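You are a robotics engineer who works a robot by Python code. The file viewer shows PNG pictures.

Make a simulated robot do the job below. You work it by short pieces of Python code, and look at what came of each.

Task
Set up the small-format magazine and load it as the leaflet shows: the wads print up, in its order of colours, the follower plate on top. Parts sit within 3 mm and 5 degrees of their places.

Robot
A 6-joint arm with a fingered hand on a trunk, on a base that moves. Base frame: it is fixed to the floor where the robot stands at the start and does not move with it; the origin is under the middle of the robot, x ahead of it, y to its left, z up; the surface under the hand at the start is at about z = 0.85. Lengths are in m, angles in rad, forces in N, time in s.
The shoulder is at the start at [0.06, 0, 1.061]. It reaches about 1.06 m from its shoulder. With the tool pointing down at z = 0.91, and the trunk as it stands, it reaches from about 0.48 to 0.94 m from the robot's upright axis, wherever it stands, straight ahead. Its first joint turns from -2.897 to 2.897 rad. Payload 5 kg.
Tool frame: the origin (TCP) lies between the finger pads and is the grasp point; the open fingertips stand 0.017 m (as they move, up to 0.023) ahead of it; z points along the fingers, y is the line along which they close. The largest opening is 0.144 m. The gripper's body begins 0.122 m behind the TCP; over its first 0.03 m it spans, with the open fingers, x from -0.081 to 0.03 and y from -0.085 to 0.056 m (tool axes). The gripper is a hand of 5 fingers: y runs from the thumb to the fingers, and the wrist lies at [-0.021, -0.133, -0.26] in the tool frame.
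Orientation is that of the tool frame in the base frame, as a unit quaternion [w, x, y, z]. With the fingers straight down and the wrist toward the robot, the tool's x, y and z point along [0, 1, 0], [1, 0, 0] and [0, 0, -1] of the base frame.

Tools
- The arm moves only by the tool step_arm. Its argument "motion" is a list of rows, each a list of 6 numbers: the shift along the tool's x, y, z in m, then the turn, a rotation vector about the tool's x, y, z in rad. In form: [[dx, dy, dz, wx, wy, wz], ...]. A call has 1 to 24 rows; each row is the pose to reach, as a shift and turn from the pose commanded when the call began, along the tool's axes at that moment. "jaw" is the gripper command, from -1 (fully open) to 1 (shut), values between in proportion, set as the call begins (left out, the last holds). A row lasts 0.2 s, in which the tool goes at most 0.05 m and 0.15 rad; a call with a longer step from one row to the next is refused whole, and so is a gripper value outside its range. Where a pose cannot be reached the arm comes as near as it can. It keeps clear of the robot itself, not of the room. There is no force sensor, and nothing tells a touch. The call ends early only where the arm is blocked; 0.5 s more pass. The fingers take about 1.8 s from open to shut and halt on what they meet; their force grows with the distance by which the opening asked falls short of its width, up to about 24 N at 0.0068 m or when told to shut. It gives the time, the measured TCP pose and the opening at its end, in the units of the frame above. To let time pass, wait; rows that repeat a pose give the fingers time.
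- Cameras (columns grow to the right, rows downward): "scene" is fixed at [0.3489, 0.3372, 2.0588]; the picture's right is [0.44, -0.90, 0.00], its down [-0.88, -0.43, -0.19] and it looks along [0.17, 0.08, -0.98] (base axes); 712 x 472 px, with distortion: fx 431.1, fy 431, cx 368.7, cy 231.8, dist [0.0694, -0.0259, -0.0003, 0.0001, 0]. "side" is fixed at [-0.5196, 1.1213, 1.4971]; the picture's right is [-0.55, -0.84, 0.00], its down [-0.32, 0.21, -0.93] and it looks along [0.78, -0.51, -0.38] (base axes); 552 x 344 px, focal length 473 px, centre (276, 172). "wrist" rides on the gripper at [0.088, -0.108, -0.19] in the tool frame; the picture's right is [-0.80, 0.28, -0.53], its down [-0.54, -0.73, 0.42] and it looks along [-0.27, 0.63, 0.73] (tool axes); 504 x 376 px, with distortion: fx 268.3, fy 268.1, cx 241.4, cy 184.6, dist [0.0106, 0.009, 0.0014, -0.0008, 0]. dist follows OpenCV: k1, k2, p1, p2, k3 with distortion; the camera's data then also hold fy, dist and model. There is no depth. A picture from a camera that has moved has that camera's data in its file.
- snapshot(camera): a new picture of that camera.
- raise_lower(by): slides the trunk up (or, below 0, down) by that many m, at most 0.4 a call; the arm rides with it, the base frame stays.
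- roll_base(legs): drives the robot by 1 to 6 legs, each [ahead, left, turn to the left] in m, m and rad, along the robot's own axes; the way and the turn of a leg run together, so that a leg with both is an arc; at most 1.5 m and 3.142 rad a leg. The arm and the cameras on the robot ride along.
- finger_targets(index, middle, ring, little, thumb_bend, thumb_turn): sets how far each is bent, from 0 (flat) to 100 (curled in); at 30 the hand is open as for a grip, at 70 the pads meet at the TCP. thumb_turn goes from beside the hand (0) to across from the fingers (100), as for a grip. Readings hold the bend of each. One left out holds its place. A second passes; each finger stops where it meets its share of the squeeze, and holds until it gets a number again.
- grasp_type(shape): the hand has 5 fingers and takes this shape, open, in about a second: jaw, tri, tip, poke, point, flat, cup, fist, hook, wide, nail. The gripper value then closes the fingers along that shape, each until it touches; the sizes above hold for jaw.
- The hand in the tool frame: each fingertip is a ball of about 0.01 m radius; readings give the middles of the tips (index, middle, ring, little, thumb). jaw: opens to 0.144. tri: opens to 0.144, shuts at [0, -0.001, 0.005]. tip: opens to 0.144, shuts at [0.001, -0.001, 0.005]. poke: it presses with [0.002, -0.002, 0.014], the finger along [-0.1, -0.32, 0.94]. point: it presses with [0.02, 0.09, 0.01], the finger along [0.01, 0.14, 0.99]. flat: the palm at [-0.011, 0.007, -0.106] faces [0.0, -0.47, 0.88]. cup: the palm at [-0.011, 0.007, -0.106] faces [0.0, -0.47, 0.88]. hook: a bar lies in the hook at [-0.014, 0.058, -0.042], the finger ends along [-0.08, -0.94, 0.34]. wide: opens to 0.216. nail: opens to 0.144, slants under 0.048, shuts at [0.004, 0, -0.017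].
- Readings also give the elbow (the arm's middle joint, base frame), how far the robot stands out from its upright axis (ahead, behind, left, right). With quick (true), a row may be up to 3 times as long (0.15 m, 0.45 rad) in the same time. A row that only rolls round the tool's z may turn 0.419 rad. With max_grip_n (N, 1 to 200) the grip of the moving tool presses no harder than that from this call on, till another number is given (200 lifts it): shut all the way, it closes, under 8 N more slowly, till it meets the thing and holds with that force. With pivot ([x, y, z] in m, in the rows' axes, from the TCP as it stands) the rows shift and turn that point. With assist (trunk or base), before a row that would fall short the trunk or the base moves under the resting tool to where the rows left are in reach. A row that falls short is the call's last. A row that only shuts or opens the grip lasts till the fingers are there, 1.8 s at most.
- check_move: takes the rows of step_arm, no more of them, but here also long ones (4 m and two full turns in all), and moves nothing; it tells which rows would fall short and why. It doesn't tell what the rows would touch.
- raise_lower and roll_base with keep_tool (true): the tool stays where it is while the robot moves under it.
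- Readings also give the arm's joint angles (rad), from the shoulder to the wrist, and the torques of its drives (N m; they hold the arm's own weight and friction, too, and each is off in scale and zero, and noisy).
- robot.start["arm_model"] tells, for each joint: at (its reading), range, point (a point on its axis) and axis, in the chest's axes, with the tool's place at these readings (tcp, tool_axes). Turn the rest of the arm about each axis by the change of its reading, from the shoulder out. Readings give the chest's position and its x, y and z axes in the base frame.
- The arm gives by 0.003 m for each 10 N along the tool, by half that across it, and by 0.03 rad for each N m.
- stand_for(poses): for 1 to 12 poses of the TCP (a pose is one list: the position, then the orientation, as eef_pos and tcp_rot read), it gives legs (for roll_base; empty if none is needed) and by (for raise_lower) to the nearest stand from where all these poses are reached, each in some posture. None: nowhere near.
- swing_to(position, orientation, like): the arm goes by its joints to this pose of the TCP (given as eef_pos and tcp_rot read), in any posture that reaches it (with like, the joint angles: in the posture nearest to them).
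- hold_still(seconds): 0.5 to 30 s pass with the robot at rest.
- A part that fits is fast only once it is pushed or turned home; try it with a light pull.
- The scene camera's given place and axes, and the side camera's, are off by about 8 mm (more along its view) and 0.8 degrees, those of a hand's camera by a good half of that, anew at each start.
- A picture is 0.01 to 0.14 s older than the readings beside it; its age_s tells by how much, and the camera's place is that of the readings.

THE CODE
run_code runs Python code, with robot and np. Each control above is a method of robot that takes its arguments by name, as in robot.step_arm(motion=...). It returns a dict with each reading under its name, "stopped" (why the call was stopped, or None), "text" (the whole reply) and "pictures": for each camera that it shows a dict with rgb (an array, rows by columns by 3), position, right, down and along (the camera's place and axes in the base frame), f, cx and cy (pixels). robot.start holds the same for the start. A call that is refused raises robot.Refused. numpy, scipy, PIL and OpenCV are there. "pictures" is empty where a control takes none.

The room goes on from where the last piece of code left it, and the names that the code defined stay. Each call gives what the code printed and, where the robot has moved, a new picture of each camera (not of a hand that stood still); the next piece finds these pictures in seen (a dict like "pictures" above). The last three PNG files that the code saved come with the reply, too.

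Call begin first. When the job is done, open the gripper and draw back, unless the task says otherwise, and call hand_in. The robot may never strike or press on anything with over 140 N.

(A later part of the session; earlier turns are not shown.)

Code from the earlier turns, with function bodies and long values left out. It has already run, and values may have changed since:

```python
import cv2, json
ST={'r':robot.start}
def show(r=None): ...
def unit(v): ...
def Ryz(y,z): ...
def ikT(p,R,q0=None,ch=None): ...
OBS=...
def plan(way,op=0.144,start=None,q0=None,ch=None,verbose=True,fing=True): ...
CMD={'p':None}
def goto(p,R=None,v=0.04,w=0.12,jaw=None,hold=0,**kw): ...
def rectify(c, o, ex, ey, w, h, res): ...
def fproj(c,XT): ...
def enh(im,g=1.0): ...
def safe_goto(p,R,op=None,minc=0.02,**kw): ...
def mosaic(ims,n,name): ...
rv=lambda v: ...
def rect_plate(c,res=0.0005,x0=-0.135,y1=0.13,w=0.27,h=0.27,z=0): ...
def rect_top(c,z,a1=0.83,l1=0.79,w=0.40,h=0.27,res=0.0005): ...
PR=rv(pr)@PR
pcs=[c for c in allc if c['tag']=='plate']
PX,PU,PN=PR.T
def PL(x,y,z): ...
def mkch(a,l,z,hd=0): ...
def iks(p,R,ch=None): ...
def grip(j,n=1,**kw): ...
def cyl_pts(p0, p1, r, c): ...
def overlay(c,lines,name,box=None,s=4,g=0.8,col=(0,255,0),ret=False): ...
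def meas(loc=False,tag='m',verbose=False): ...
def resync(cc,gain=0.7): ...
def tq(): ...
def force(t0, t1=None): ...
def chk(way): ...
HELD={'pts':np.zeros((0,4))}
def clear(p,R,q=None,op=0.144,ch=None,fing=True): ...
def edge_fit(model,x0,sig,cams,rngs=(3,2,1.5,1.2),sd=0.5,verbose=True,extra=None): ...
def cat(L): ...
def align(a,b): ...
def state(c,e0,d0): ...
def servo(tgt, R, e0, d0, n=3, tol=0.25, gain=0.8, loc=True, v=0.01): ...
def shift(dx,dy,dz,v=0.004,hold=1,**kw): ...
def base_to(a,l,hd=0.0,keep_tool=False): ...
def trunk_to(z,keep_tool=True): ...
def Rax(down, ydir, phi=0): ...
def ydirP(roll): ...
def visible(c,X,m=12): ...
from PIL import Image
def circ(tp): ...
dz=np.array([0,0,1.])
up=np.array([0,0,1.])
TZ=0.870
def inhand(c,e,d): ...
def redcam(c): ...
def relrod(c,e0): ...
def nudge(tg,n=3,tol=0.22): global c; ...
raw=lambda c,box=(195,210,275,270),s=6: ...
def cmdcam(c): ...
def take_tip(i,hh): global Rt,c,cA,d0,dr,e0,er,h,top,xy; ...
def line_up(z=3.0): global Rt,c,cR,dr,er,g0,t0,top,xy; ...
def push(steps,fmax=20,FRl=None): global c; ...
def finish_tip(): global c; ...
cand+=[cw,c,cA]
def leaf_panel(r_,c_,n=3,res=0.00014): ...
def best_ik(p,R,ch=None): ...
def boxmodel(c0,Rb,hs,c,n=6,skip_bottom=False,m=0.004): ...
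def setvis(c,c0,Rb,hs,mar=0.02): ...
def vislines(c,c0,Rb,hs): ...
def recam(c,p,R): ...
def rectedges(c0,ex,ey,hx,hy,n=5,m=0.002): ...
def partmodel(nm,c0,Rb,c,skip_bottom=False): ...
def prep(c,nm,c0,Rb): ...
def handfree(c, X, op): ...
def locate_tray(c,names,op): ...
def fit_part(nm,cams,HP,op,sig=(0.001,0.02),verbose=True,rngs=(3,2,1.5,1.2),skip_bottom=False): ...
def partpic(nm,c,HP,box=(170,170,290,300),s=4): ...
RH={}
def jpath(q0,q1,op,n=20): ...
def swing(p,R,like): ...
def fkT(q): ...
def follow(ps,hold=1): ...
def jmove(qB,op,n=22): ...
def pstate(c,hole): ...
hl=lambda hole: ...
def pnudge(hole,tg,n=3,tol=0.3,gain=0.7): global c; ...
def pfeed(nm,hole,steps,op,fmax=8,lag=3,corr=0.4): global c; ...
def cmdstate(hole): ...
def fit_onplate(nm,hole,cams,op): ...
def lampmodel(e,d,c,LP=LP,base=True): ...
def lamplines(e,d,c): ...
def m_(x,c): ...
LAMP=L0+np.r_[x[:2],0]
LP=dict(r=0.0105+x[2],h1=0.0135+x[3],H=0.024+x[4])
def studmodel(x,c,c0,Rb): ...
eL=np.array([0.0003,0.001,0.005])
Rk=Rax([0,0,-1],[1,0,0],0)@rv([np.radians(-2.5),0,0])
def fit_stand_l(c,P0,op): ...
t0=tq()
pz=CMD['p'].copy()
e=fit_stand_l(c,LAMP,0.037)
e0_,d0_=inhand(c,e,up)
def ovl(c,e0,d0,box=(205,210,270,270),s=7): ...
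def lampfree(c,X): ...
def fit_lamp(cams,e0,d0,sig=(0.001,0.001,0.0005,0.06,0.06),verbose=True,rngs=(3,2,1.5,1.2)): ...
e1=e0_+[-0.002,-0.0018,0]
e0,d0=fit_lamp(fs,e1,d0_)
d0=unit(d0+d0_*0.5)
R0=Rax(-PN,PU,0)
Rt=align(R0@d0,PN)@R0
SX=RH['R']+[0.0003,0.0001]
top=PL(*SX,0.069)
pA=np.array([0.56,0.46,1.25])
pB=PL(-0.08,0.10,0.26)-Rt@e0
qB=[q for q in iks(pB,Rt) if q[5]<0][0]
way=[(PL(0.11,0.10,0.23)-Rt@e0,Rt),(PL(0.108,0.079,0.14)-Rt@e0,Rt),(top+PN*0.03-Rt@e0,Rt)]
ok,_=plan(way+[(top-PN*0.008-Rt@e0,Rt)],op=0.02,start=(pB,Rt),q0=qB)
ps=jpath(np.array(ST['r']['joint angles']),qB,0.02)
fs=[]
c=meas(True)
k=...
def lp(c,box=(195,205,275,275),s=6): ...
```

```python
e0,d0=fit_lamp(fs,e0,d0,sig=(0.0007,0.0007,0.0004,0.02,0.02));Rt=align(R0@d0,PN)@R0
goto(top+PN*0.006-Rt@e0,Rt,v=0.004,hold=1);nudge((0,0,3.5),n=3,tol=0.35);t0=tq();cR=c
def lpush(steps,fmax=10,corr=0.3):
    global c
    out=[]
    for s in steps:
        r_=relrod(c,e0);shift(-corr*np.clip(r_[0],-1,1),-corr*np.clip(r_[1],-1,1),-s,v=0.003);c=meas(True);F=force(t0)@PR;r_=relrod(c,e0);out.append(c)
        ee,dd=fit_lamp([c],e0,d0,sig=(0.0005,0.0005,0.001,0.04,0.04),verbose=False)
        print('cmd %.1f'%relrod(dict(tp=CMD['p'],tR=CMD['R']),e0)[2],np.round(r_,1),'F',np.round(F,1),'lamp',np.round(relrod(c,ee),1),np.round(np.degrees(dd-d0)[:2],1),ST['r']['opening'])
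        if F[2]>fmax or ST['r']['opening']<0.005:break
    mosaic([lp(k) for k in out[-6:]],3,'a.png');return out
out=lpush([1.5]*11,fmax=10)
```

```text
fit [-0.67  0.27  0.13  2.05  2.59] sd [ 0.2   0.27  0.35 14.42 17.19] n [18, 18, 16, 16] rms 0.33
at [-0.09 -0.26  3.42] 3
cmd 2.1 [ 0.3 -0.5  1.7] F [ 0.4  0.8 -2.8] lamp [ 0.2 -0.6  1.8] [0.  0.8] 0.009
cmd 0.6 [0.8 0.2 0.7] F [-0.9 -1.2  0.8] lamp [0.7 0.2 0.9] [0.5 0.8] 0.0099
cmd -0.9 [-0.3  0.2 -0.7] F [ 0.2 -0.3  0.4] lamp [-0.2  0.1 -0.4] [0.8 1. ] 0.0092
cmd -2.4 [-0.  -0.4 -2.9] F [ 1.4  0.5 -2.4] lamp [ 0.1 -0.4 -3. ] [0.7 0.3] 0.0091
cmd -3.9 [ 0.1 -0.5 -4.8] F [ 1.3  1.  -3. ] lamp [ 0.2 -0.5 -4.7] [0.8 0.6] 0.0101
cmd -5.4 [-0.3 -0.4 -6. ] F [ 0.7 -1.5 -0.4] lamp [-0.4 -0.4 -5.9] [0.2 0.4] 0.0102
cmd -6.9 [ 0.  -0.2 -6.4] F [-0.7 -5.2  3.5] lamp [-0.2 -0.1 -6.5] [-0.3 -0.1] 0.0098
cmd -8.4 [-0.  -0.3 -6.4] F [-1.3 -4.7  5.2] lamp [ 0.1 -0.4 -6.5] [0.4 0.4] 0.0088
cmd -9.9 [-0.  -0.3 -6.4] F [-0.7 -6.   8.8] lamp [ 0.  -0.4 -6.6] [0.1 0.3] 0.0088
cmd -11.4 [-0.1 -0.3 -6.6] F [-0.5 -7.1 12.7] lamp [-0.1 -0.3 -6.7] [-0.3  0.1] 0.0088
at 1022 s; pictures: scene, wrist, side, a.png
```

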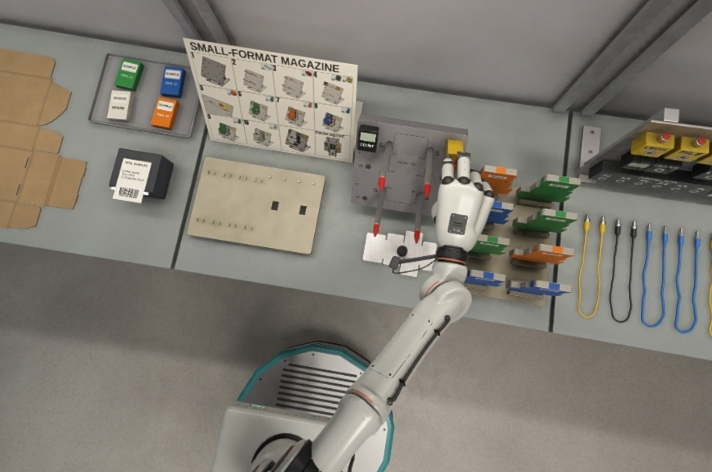

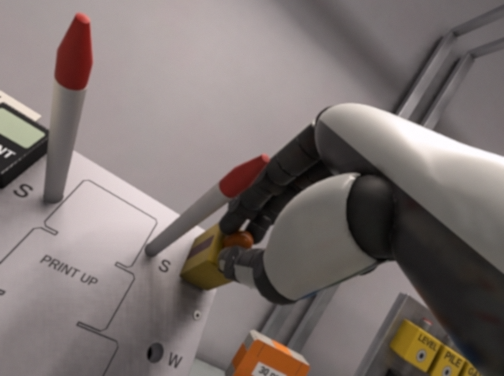

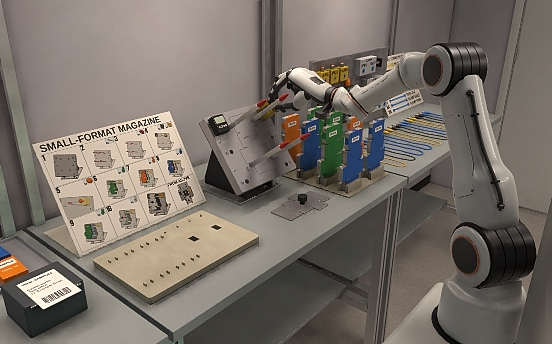

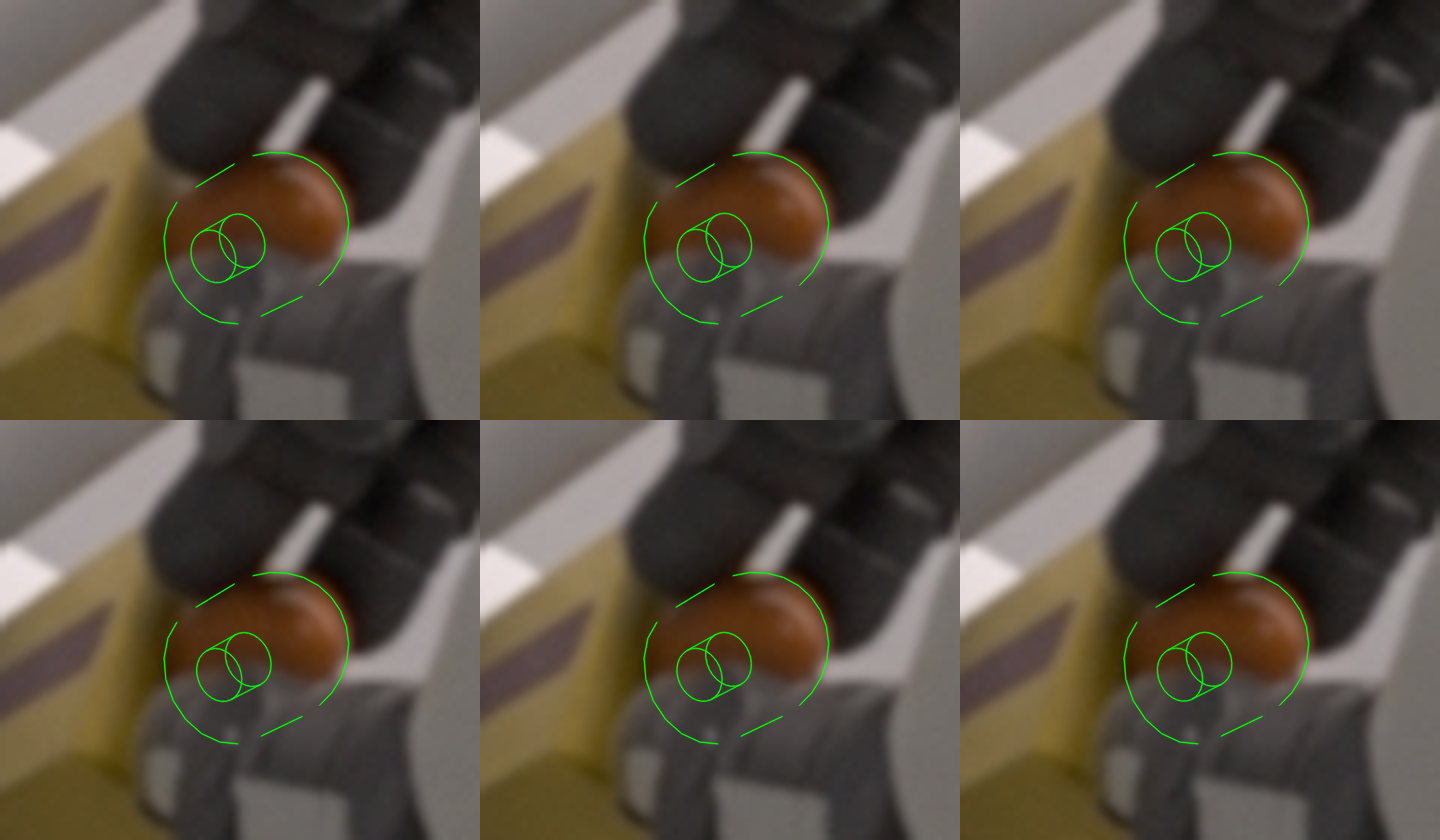

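```python
shift(0,0,4);grip(0.5,6);HELD['pts']=np.zeros((0,4))
shift(0,0,30,v=0.006);c1=meas(True,verbose=True)
shift(10,0,35,v=0.015);c2=meas(True,verbose=True)
def fit_lamp_on(cams,op):
    e=PL(*SX,0.061);ks=[]
    for c in cams:
        k=dict(c,mask=False,thr=0.008);k['sel']=handfree(k,lampmodel(e,PN,k,LP)[0],op);ks.append(k)
    def model(x,c):
        X,Tn=lampmodel(e+PR@x[:3],unit(PN+PX*x[3]+PU*x[4]),c,LP);return X[c['sel']],Tn[c['sel']]
    x=edge_fit(model,np.zeros(5),[0.0005,0.0005,0.003,0.03,0.03],ks);return e+PR@x[:3],unit(PN+PX*x[3]+PU*x[4])
el,dl=fit_lamp_on([c1,c2],0.035)
mosaic([overlay(k,lamplines(el,dl,k)*j,'',(int(u[0])-35,int(u[1])-35,int(u[0])+35,int(u[1])+35),7,ret=True) for k in (c1,c2) for u in [np.clip(fproj(k,el)[0],50,[450,325])] for j in (1,0)],2,'a.png')
```

```text
locate n=11 dp [ 0.19 -0.47  0.47] dr [-0.05  0.    0.02] rms 0.05
locate n=11 dp [ 0.16 -0.46 -0.15] dr [-0.02  0.01 -0.05] rms 0.04
fit [ 0.31 -0.27  0.07 10.25 22.91] sd [ 0.3   0.39  0.83 20.49 24.83] n [19, 23] rms 0.31
at 1027 s; pictures: scene, wrist, side, a.png
```

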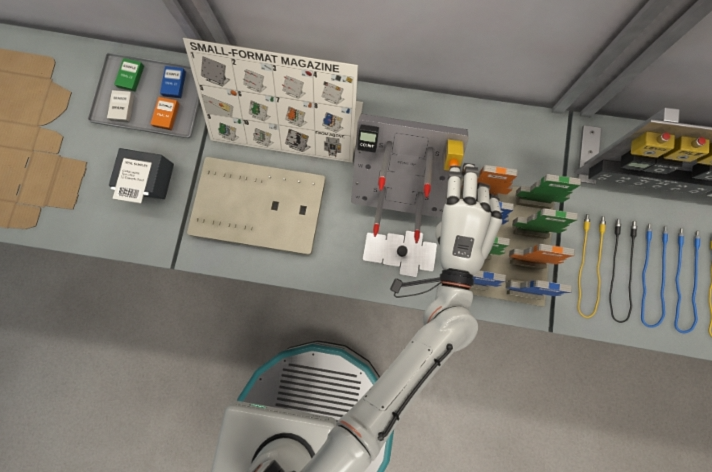

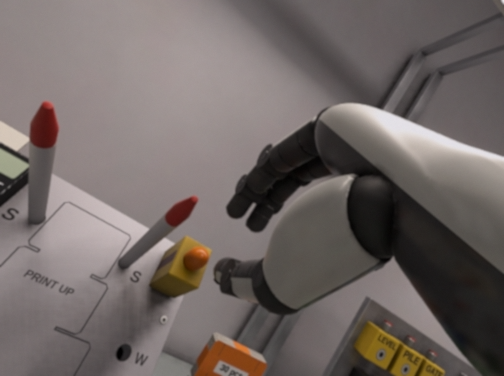

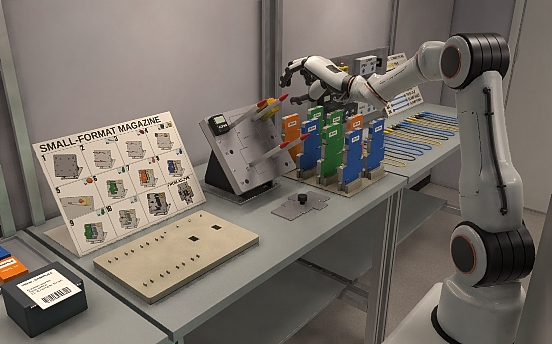

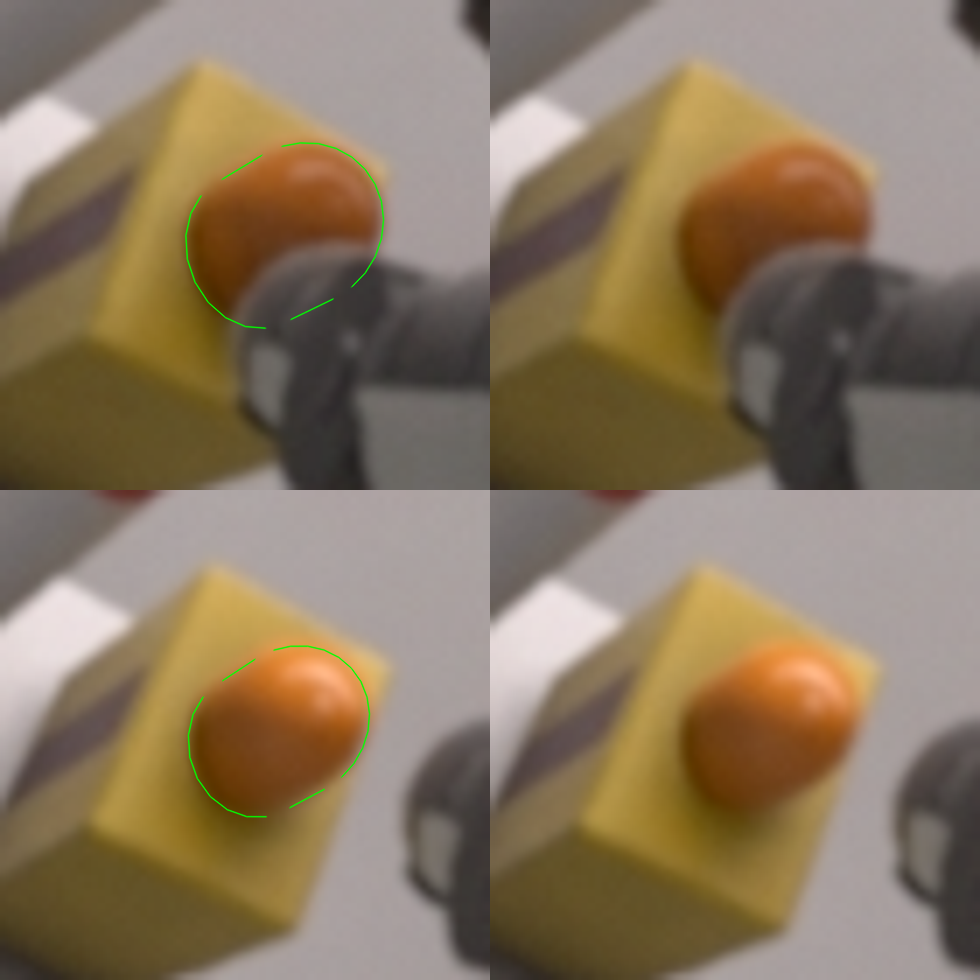

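```python
grip(0.92,6,max_grip_n=200);cc_,rr=circ(ST['r']['fingertips']);print(cc_,rr)
eN=np.array([0.0002,0.0028,0.0055]);Rn_=Rax(-PN,PU,-3)
safe_goto(PL(*SX,0.125)-Rn_@eN,Rn_,op=0.008,minc=0.012,v=0.015)
c=servo((*SX,0.100),Rn_,eN,dz,n=1,v=0.008);t0=tq()
for i in range(14):
    shift(0,0,-1.5);c=meas(True);F=force(t0)@PR;print(np.round(state(c,eN,dz)[0],1),np.round(F,1),round(circ(c['tips'])[1]*1000,1))
    if F[2]>13 or state(c,eN,dz)[0][2]<82:break
shift(0,0,25,v=0.006);grip(0.5,4);shift(10,0,50,v=0.015);c2=meas(True,verbose=True)
el,dl=fit_lamp_on([c2],0.035);u=fproj(c2,el)[0]
overlay(c2,lamplines(el,dl,c2),'a.png',(int(u[0])-45,int(u[1])-45,int(u[0])+45,int(u[1])+45),7)
OBS['sensor']=(PL(*RH['R'],0.031),PR,np.array([0.0175,0.0225,0.031]));OBS['lamp']=(PL(*RH['R'],0.074),PR,np.array([0.0107,0.0107,0.0125]))
```

```text
[0.0002 0.0015 0.0054] 0.01677719854188193
locate n=12 dp [-0.14  0.07  0.74] dr [-0.01  0.01 -0.01] rms 0.05
 err [-0.35 -0.16 -1.03] tilt [-2.9  -0.29]
 err [ 0.97  0.02 -0.41] tilt [-3.15  0.12]
[102.5  79.   99.1] [ 1.2  1.1 -0.7] 16.8
[102.9  78.6  96.6] [ 1.7  2.4 -3.7] 16.8
[102.4  79.1  95.8] [ 0.5  0.4 -1.1] 16.8
[102.5  79.   94.3] [ 2.2  2.3 -3.6] 16.8
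[102.1  79.6  93.7] [ 1.7  2.1 -1.5] 16.8
[102.7  80.1  91. ] [ 2.5  2.2 -2.3] 16.8
[103.4  80.   89.2] [ 2.1  3.4 -3.2] 16.8
[103.2  79.8  88.5] [ 2.7  2.7 -0.5] 16.9
[103.3  80.1  88.6] [ 4.9  6.  -2.3] 16.2
[103.2  80.4  88.2] [5.9 4.9 1.1] 16.7
[104.2  80.3  87.7] [7.  6.7 0.4] 15.6
[103.3  80.6  86.9] [5.1 6.1 3. ] 16.3
[103.4  80.7  87. ] [5.1 5.  6.9] 16.0
[103.5  80.7  86. ] [5.1 2.3 8.9] 17.0
locate n=12 dp [ 0.16 -0.44  0.44] dr [-0.04  0.03 -0.02] rms 0.08
fit [  0.24  -0.16   0.76 -12.23  26.57] sd [ 0.29  0.41  1.16 21.67 26.09] n [28] rms 0.32
at 1046 s; pictures: scene, wrist, side, a.png
```

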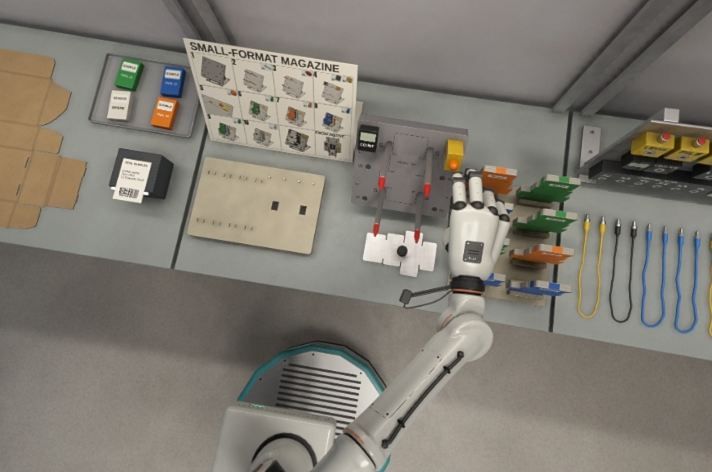

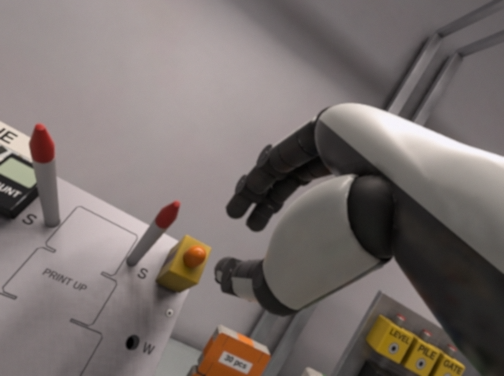

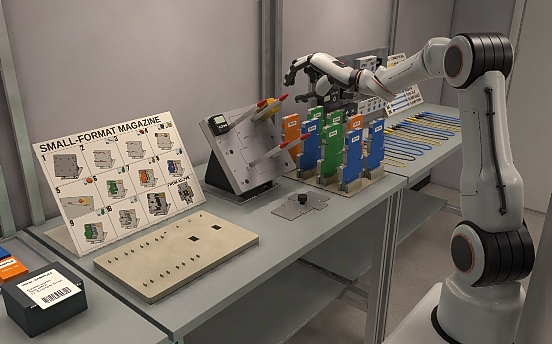

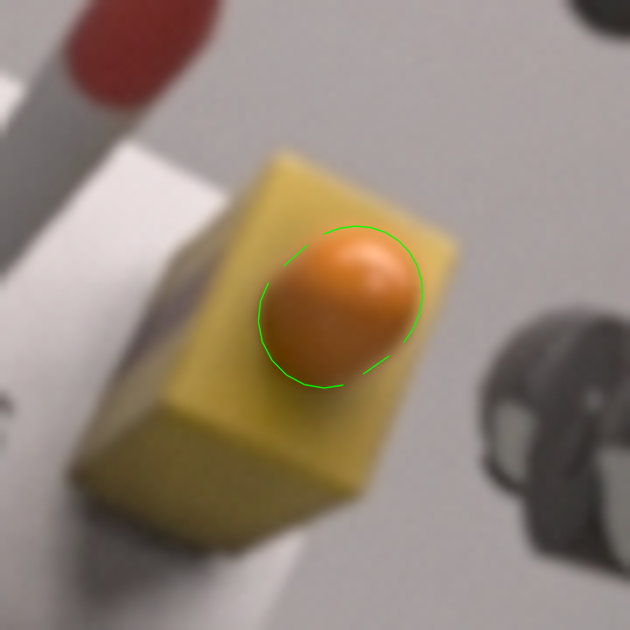

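```python
Rw=Ryz(-PN,-PU);Rn=Ryz([1,0,0],[0,0,-1])
poses={'pickFL':(np.array([0.56,-0.035,1.035]),Rn),'pickFR':(np.array([0.56,-0.165,1.035]),Rn),'pickBL':(np.array([0.76,-0.035,1.035]),Rn),'pickBR':(np.array([0.76,-0.165,1.035]),Rn),
 'upFL':(np.array([0.56,-0.035,1.27]),Rn),'upBR':(np.array([0.76,-0.165,1.27]),Rn),'pre':(PL(0,0.09,0.21),Rw),'in':(PL(0,0.09,0.03),Rw),'out':(PL(0,0.14,0.03),Rw),
 'fol':(np.array([0.61,0.16,0.89]),Rn),'folplace':(PL(0,0,0.135),Rax(-PN,ydirP(90),0))}
for ch in (mkch(0.05,0.05,1.18),mkch(0.09,0.05,1.18),mkch(0.09,0.12,1.18),mkch(0.11,0.1,1.18)):
    print(ch[0])
    for k,(p,R) in poses.items():
        q,e_=ikT(p,R,np.array([0,0.3,0,1.4,0,0.9,0 if k!='folplace' else 2.0]),ch);print('   ',k,'%.4f'%e_,np.round(q,2))
```

```text
[0.05 0.05 1.18]
    pickFL 0.0000 [ 0.32 -0.11  0.    2.4   0.62  0.35 -1.03]
    pickFR 0.0000 [ 0.64  0.05  0.    2.22  0.74  0.56 -1.5 ]
    pickBL 0.0000 [ 0.2   0.38  0.    1.79  0.25  0.41 -0.6 ]
    pickBR 0.0000 [ 0.43  0.48  0.    1.64  0.42  0.56 -1.  ]
    upFL 0.0000 [ 0.32 -0.33  0.    1.99 -0.02  1.03 -0.7 ]
    upBR 0.0000 [ 0.43  0.35  0.    1.24 -0.    1.14 -0.84]
    pre 0.0000 [-0.19  0.58  0.    0.95 -0.65  1.99 -0.46]
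    in 0.0343 [-0.15  1.11  0.    0.33 -0.65  2.05 -0.5 ]
    out 0.0690 [-0.14  1.07  0.    0.33 -0.61  2.04 -0.46]
    fol 0.0000 [-0.24  0.35  0.    2.32  0.78 -0.25 -0.45]
    folplace 0.0035 [-0.66  0.27  0.    2.09 -1.65  1.32  3.  ]
[0.09 0.05 1.18]
    pickFL 0.0000 [ 0.37 -0.22  0.    2.5   0.64  0.38 -1.1 ]
    pickFR 0.0000 [ 0.71 -0.03  0.    2.32  0.76  0.6  -1.59]
    pickBL 0.0000 [ 0.22  0.28  0.    1.93  0.33  0.37 -0.67]
    pickBR 0.0000 [ 0.46  0.39  0.    1.78  0.5   0.54 -1.1 ]
    upFL 0.0000 [ 0.37 -0.44  0.    2.07 -0.01  1.07 -0.76]
    upBR 0.0000 [ 0.46  0.24  0.    1.39  0.03  1.11 -0.88]
    pre 0.0000 [-0.2   0.44  0.    1.17 -0.6   1.88 -0.4 ]
    in 0.0000 [-0.16  1.13  0.    0.29 -0.75  2.16 -0.59]
    out 0.0377 [-0.15  1.06  0.    0.33 -0.68  2.11 -0.52]
    fol 0.0000 [-0.27  0.28  0.    2.44  0.73 -0.3  -0.35]
    folplace 0.0121 [-0.72  0.2   0.    2.19 -1.64  1.36  3.  ]
[0.09 0.12 1.18]
    pickFL 0.0000 [ 0.57 -0.13  0.    2.42  0.75  0.5  -1.43]
    pickFR 0.0000 [ 0.84  0.1   0.    2.17  0.72  0.7  -1.71]
    pickBL 0.0000 [ 0.35  0.33  0.    1.86  0.46  0.45 -0.94]
    pickBR 0.0000 [ 0.57  0.48  0.    1.65  0.5   0.64 -1.23]
    upFL 0.0000 [ 0.57 -0.35  0.    2.    0.1   1.12 -1.02]
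    upBR 0.0000 [ 0.57  0.34  0.    1.25  0.06  1.2  -1.02]
    pre 0.0000 [-0.08  0.4   0.    1.22 -0.59  1.86 -0.51]
    in 0.0000 [-0.07  1.01  0.    0.5  -0.67  2.02 -0.6 ]
    out 0.0314 [-0.06  1.05  0.    0.35 -0.69  2.12 -0.63]
    fol 0.0000 [-0.06  0.26  0.    2.47  0.22 -0.28 -0.03]
    folplace 0.0262 [-0.58  0.1   0.    2.32 -1.7   1.23  3.  ]
[0.11 0.1  1.18]
    pickFL 0.0000 [ 0.55 -0.21  0.    2.49  0.74  0.49 -1.39]
    pickFR 0.0000 [ 0.84  0.02  0.    2.26  0.74  0.7  -1.73]
    pickBL 0.0000 [ 0.33  0.27  0.    1.95  0.48  0.42 -0.92]
    pickBR 0.0000 [ 0.56  0.41  0.    1.75  0.54  0.6  -1.24]
    upFL 0.0000 [ 0.55 -0.43  0.    2.07  0.08  1.14 -0.99]
    upBR 0.0000 [ 0.56  0.26  0.    1.37  0.08  1.16 -1.  ]
    pre 0.0000 [-0.12  0.34  0.    1.3  -0.58  1.83 -0.45]
    in 0.0000 [-0.1   0.88  0.    0.73 -0.6   1.88 -0.5 ]
    out 0.0152 [-0.09  1.01  0.    0.41 -0.71  2.11 -0.61]
    fol 0.0000 [-0.13  0.23  0.    2.53  0.37 -0.31 -0.1 ]
    folplace 0.0250 [-0.65  0.09  0.    2.33 -1.67  1.29  3.  ]
at 1046 s; pictures: none, as the robot has not moved
```

```python
safe_goto(PL(0.11,0.10,0.24)-Rt@e0,Rt,op=0.035,v=0.025);safe_goto(pB,Rt,op=0.035,v=0.03)
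pA=np.array([0.54,0.44,1.25]);qA,e_=ikT(pA,Rn,np.array([-0.2,0.0,0,1.5,-0.4,1.1,0.1]));print(qA,e_)
jmove(qA,0.035);goto(pA,Rn)
trunk_to(1.178,keep_tool=False)
base_to(0.08,0.07)
show()
```

```text
[-0.1039 -0.0871  0.      1.4449 -0.4449  1.3469 -0.274 ] 5.764144108460343e-07
{'rod_ul': (0.076, 13)}
[-0.1  -0.09  0.    1.46 -0.44  1.34 -0.27]
chest [-0.0516  0.3792  1.1765] [-0.587, 0.003]
chest [0.0815 0.0753 1.1761]
t 1060.1 p [0.6709 0.1375 1.3968] x [-0.0071  1.      0.    ] y [1.     0.0071 0.    ] z [ 0.  0. -1.] open 0.0348 q [-0.103, -0.093, 0.0, 1.45, -0.442, 1.346, -0.278]
at 1060 s; pictures: scene, wrist, side
```

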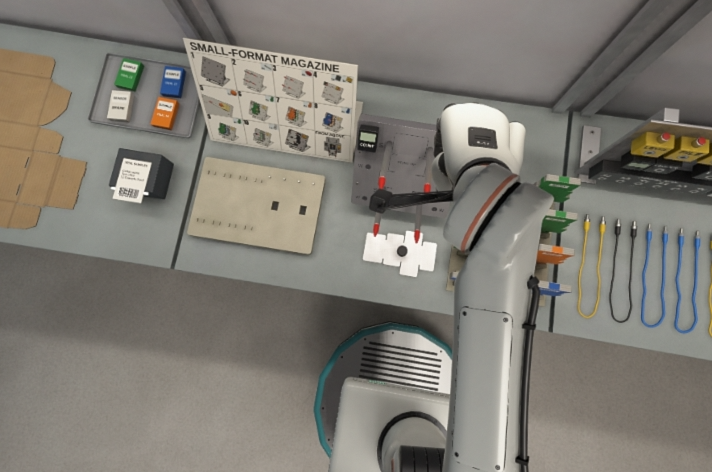

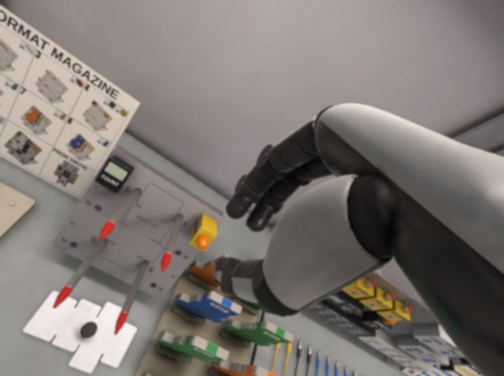

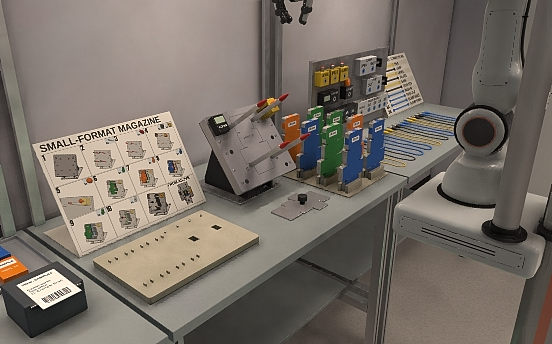

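```python
base_to(0.119,0.075)
print(ST['r']['stands out'])
wv=[]
for p,R in (((0.70,-0.13,1.24),Rn),((0.72,-0.24,1.2),Rn),((0.62,-0.22,1.16),Rn),((0.60,-0.10,1.14),Rn),((0.76,-0.10,1.15),Rn)):
    print(chk([(np.array(p),R)]).split('\n')[0])
    safe_goto(np.array(p),R,op=0.035,minc=0.03,v=0.035,hold=1);wv.append(meas(False))
mosaic([enh(k['rgb'],0.9) for k in wv],3,'a.png')
```

```text
chest [0.1198 0.0736 1.1771]
[0.674, 0.319, 0.319, 0.319]
every row is in reach
every row is in reach
Traceback (most recent call last):
  File "code176", line 7, in <module>
    safe_goto(np.array(p),R,op=0.035,minc=0.03,v=0.035,hold=1);wv.append(meas(False))
    ~~~~~~~~~^^^^^^^^^^^^^^^^^^^^^^^^^^^^^^^^^^^^^^^^^^^^^^^^^
  File "code13", line 8, in safe_goto
    if cl[k][0]<minc: raise RuntimeError('clearance %s %s at %s'%(k,cl[k],a))
                      ^^^^^^^^^^^^^^^^^^^^^^^^^^^^^^^^^^^^^^^^^^^^^^^^^^^^^^^
RuntimeError: clearance board (0.025, 25) at [ 0.713  -0.2038  1.2139]
at 1064 s; pictures: scene, wrist, side
```

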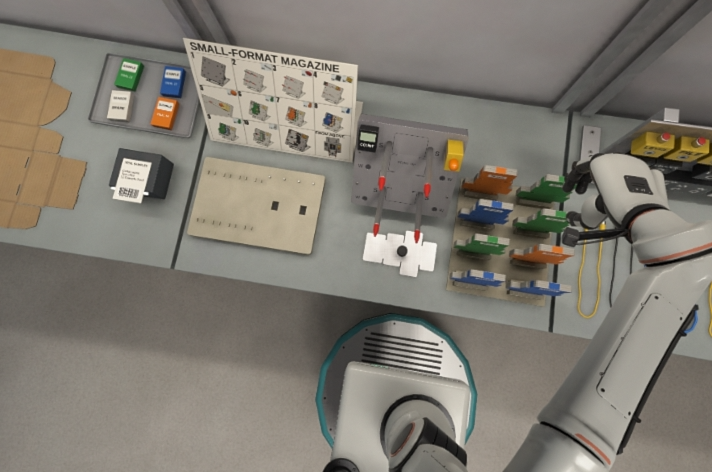

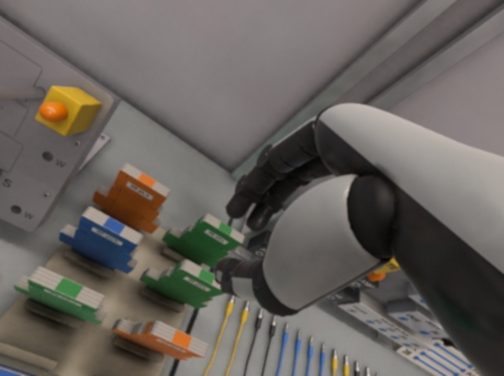

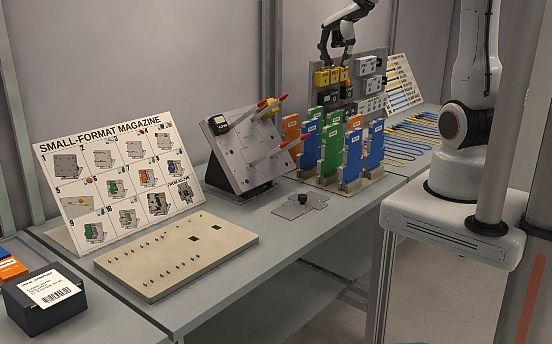

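```python
for p,R in (((0.62,-0.20,1.19),Rn),((0.58,-0.12,1.14),Rn),((0.60,-0.04,1.16),Rn),((0.74,-0.08,1.16),Rn)):
    t=chk([(np.array(p),R)]).split('\n')[0];print(t)
    if 'every row' not in t:continue
    safe_goto(np.array(p),R,op=0.035,minc=0.03,v=0.035,hold=1);wv.append(meas(False))
mosaic([enh(k['rgb'],0.9) for k in wv],3,'a.png')
im=enh(rect_plate(pcs[0],res=0.00025),0.8);Image.fromarray(im).save('b.png')
```

```text
every row is in reach
every row is in reach
every row is in reach
every row is in reach
at 1069 s; pictures: scene, wrist, side, a.png, b.png
```

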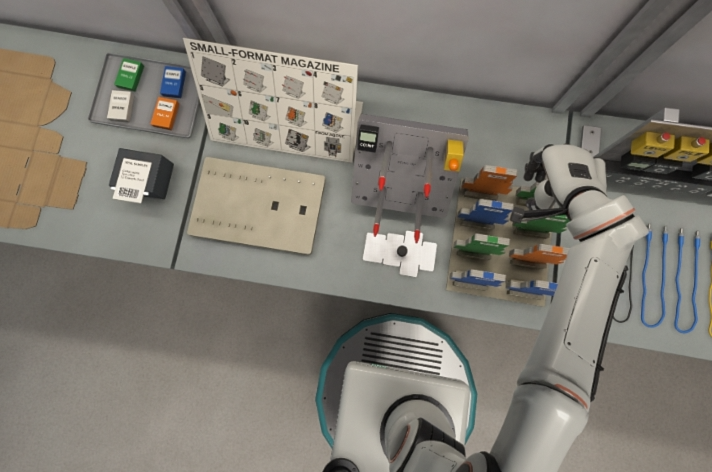

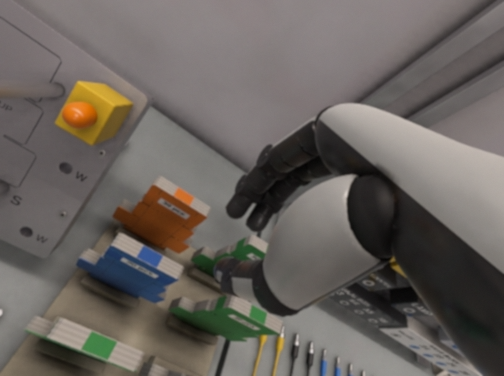

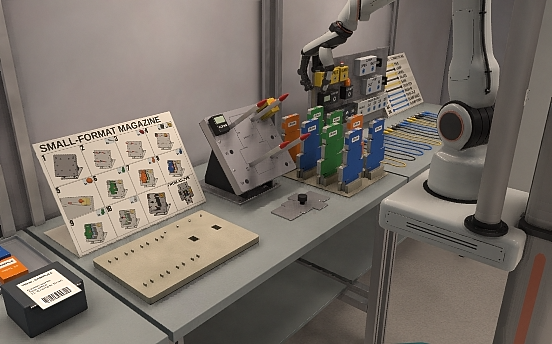

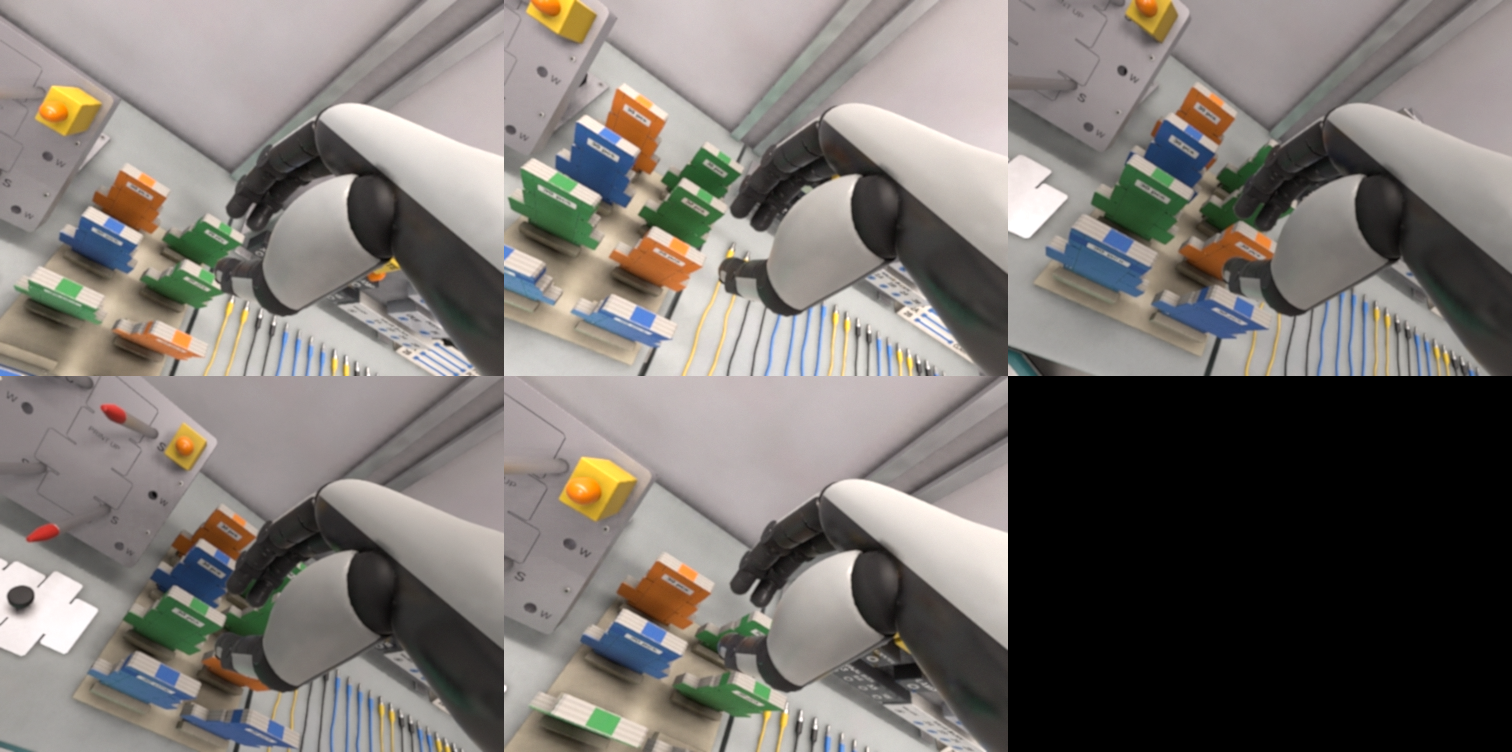

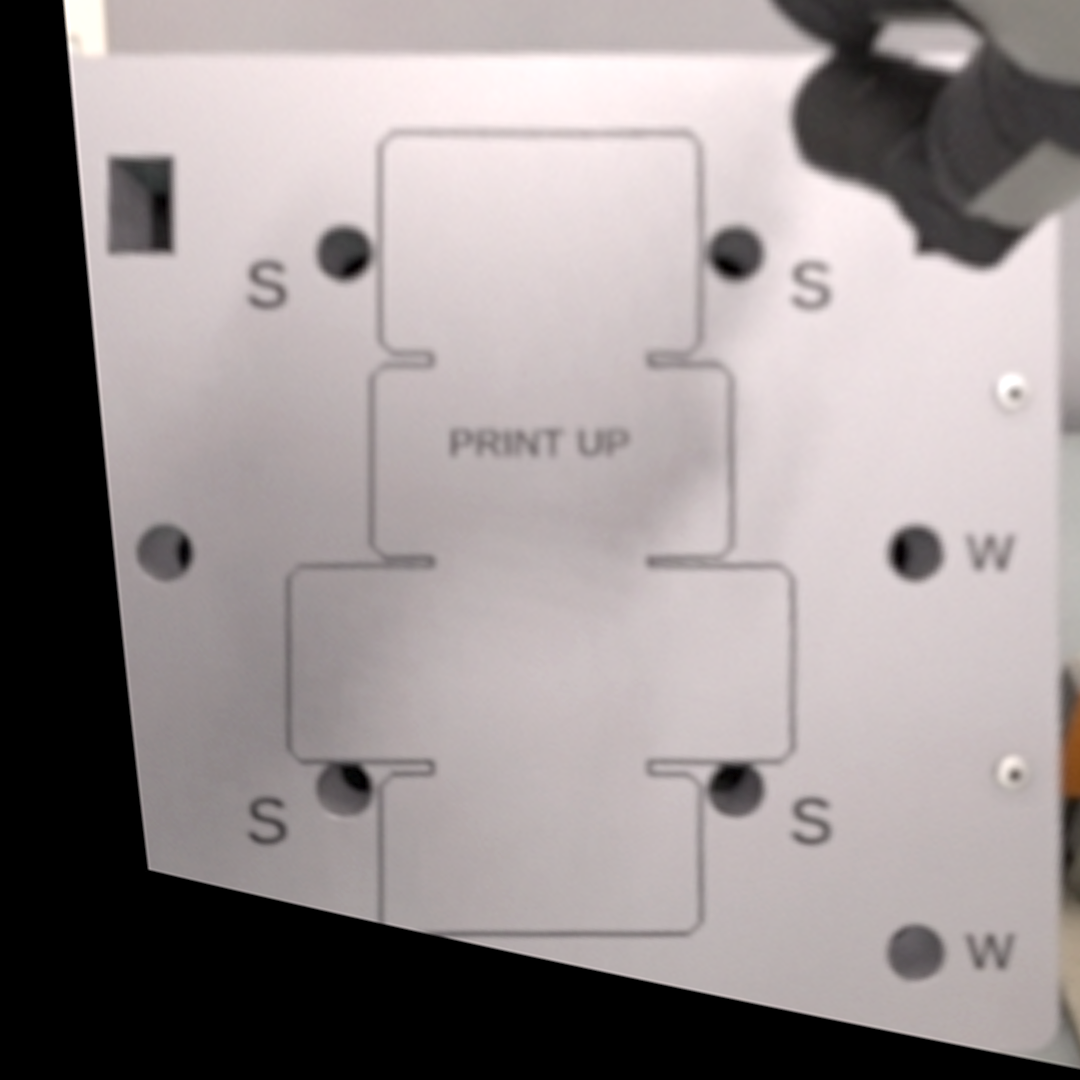

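```python
ims=[]
for k in (wv[0],wv[1],wv[2],wv[4]):
    im=enh(rect_top(k,1.06,a1=0.84,l1=0.06,w=0.32,h=0.34,res=0.0005),0.8).copy()
    for a in np.arange(0.55,0.84,0.05):y=int((0.84-a)/0.0005);cv2.line(im,(0,y),(15,y),(0,255,0),1);cv2.putText(im,'%.2f'%a,(16,y+4),0,0.4,(0,255,0))
    for l in np.arange(-0.25,0.06,0.05):x_=int((0.06-l)/0.0005);cv2.line(im,(x_,0),(x_,15),(0,255,0),1);cv2.putText(im,'%.2f'%l,(x_-15,28),0,0.4,(0,255,0))
    ims.append(im)
mosaic(ims,2,'a.png')
```

```text
at 1069 s; pictures: a.png
```

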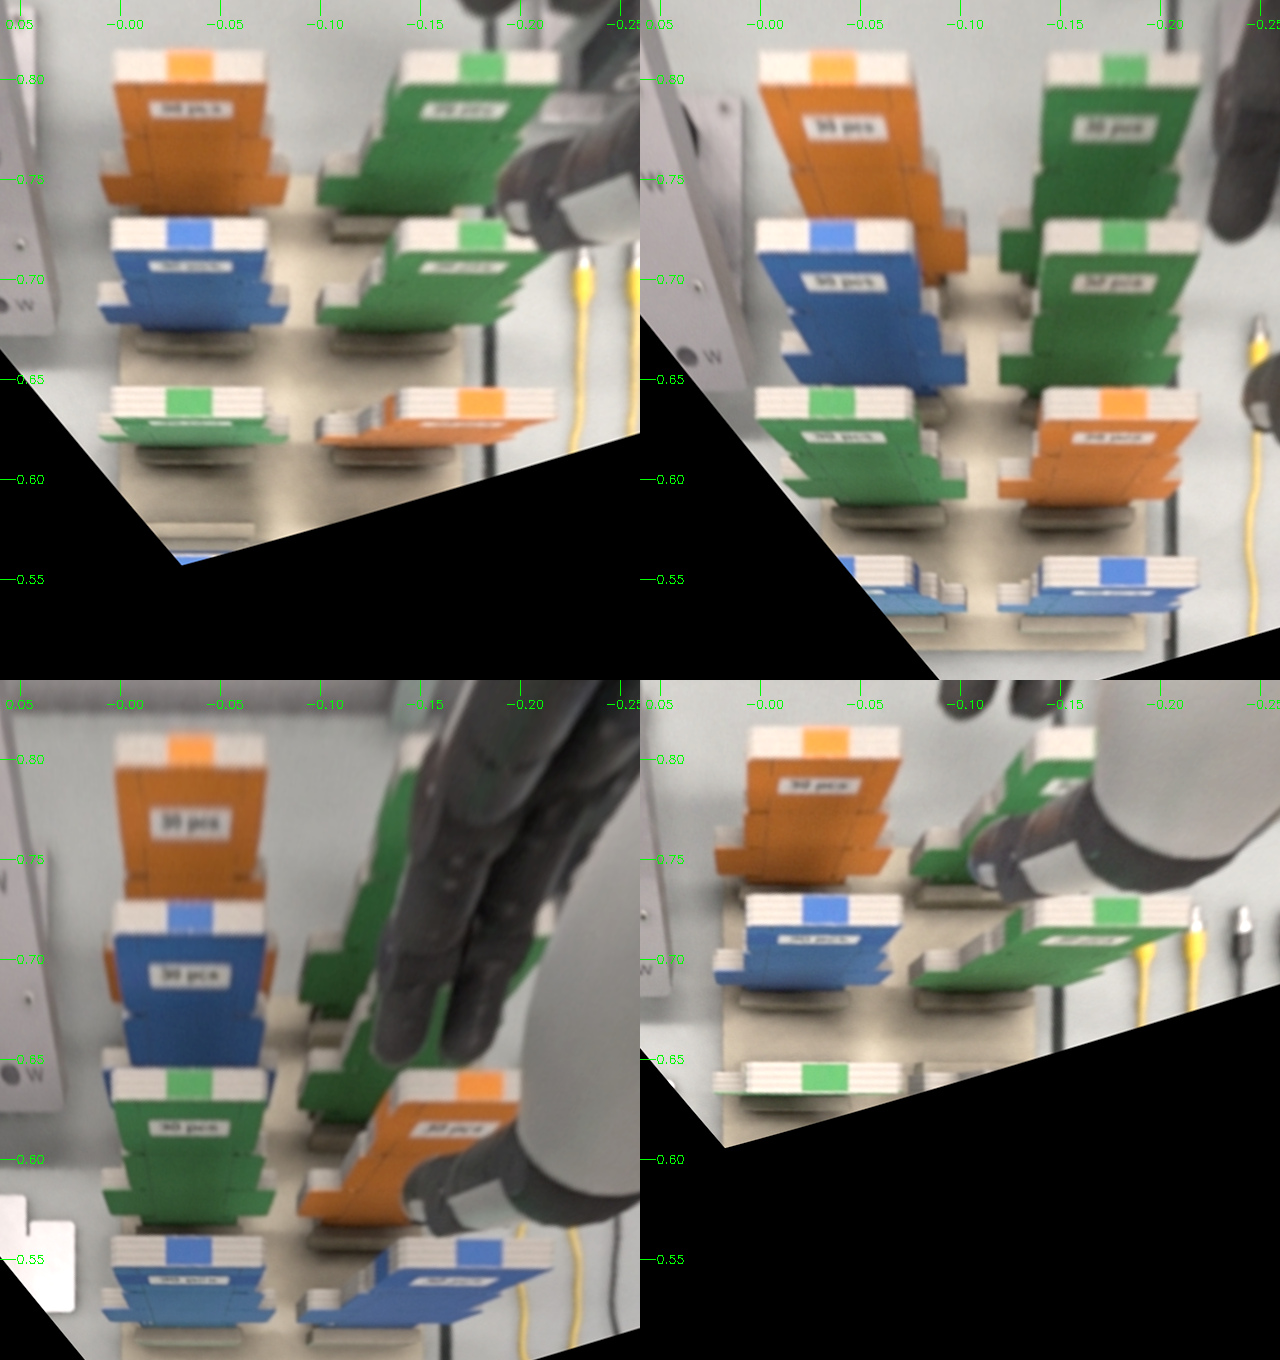

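```python
WCOL={(0,0):'blue',(1,0):'green',(2,0):'blue',(3,0):'orange',(0,1):'blue',(1,1):'orange',(2,1):'green',(3,1):'green'}
Mw=np.array([[0,-1,0],[0,0,1],[-1,0,0.]]).T   # wad axes (right, up, out of the print) in the rack
WD={'w':0.080,'t':0.014,'band':0.024}
def topmodel(o,R,WD=WD):
    # o: middle of the top face
    X,Tn=rectedges(o,R[:,0],R[:,2],WD['w']/2,WD['t']/2,n=2,m=0.003);Xs=list(X);Ts=list(Tn)
    for t in np.linspace(-0.03,0.03,7):
        for s in (-1,1):Xs.append(o+R[:,0]*t+R[:,2]*s*WD['t']/2);Ts.append(R[:,0])
    for s in (-1,1):
        for t in (-0.003,0,0.003):Xs.append(o+R[:,0]*s*WD['band']/2+R[:,2]*t);Ts.append(R[:,2])
    return np.array(Xs),np.array(Ts)
W0={k:np.array([0.5535+0.0843*k[0],-0.0345-0.146*k[1],1.054]) for k in WCOL}
def wmod(x,c):
    D=dict(w=0.080+x[1],t=0.014+x[2],band=0.024+x[3]);L=[]
    for j,k in enumerate(WCOL):
        if k in c['ws']:L.append(topmodel(W0[k]+[x[4+3*j],x[5+3*j],x[0]],rv([0,0,x[6+3*j]])@Mw,D))
    return cat(L)
cams=[]
for k in wv:
    k=dict(k,mask=True,thr=0.012);k['ws']=[w for w in WCOL if visible(k,W0[w]+[0,0.04,0],8) and visible(k,W0[w]-[0,0.04,0],8) and handfree(k,np.array([W0[w]+[0,s,0] for s in (-0.04,0,0.04)]),0.035).all()];print(k['ws']);cams.append(k)
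x=edge_fit(wmod,np.zeros(28),[0.006,0.003,0.002,0.003]+[0.003,0.003,0.02]*8,cams,rngs=(4,3,2,1.5,1.2))
WD=dict(w=0.080+x[1],t=0.014+x[2],band=0.024+x[3]);WP={k:W0[k]+[x[4+3*j],x[5+3*j],x[0]] for j,k in enumerate(WCOL)};print(WD);print({k:np.round(v,4).tolist() for k,v in WP.items()})
OUT=np.array([(-40,97),(40,97),(40,42),(48,39),(48,-9),(63,-11.5),(63,-60.5),(40,-63.5),(40,-103.5),(-40,-103.5),(-40,-63.5),(-63,-60.5),(-63,-11.5),(-42,-9),(-42,39),(-40,42),(-40,97)])/1000
ims=[]
for k,w in ((wv[2],(0,0)),(wv[3],(0,0)),(cand[0],(0,0)),(cand[0],(3,0))):
    o=WP[w]+Mw[:,2]*WD['t']/2
    im=enh(rectify(k,o-Mw[:,0]*0.08+Mw[:,1]*0.015,Mw[:,0],-Mw[:,1],0.16,0.23,0.0004),0.8).copy()
    cv2.polylines(im,[np.round(np.c_[OUT[:,0]+0.08,0.112-OUT[:,1]]/0.0004).astype(np.int32)],False,(0,255,0),1);ims.append(im)
mosaic(ims,4,'a.png')
```

```text
[(1, 0), (2, 0), (3, 0), (1, 1)]
[(1, 0), (2, 0), (3, 0), (0, 1), (1, 1)]
[(0, 0), (1, 0), (2, 0), (3, 0), (0, 1)]
[(0, 0)]
[(1, 0), (2, 0), (3, 0)]
fit [ 0.09 -4.87  1.67 -0.18  3.02  0.53 -5.64  3.76  0.47 -4.37  4.66  0.12 -3.98  5.54 -0.17 -2.01  1.83 -2.01 -4.95  2.08 -2.07 -0.7   0.    0.
  0.    0.    0.    0.  ] sd [ 0.2   0.23  0.08  0.14  0.1   0.14  3.47  0.09  0.12  3.    0.15  0.14  4.46  0.23  0.15  5.97  0.11  0.17  4.07  0.15  0.19  5.53  3.    3.
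 20.    3.    3.   20.  ] n [96, 135, 133, 28, 80] rms 0.37
{'w': np.float64(0.07513205355008991), 't': np.float64(0.01567268467044266), 'band': np.float64(0.023822867290239698)}
{(0, 0): [0.5565, -0.034, 1.0541], (1, 0): [0.6416, -0.034, 1.0541], (2, 0): [0.7268, -0.0344, 1.0541], (3, 0): [0.8119, -0.0347, 1.0541], (0, 1): [0.5553, -0.1825, 1.0541], (1, 1): [0.6399, -0.1826, 1.0541], (2, 1): [0.7221, -0.1805, 1.0541], (3, 1): [0.8064, -0.1805, 1.0541]}
at 1069 s; pictures: a.png
```

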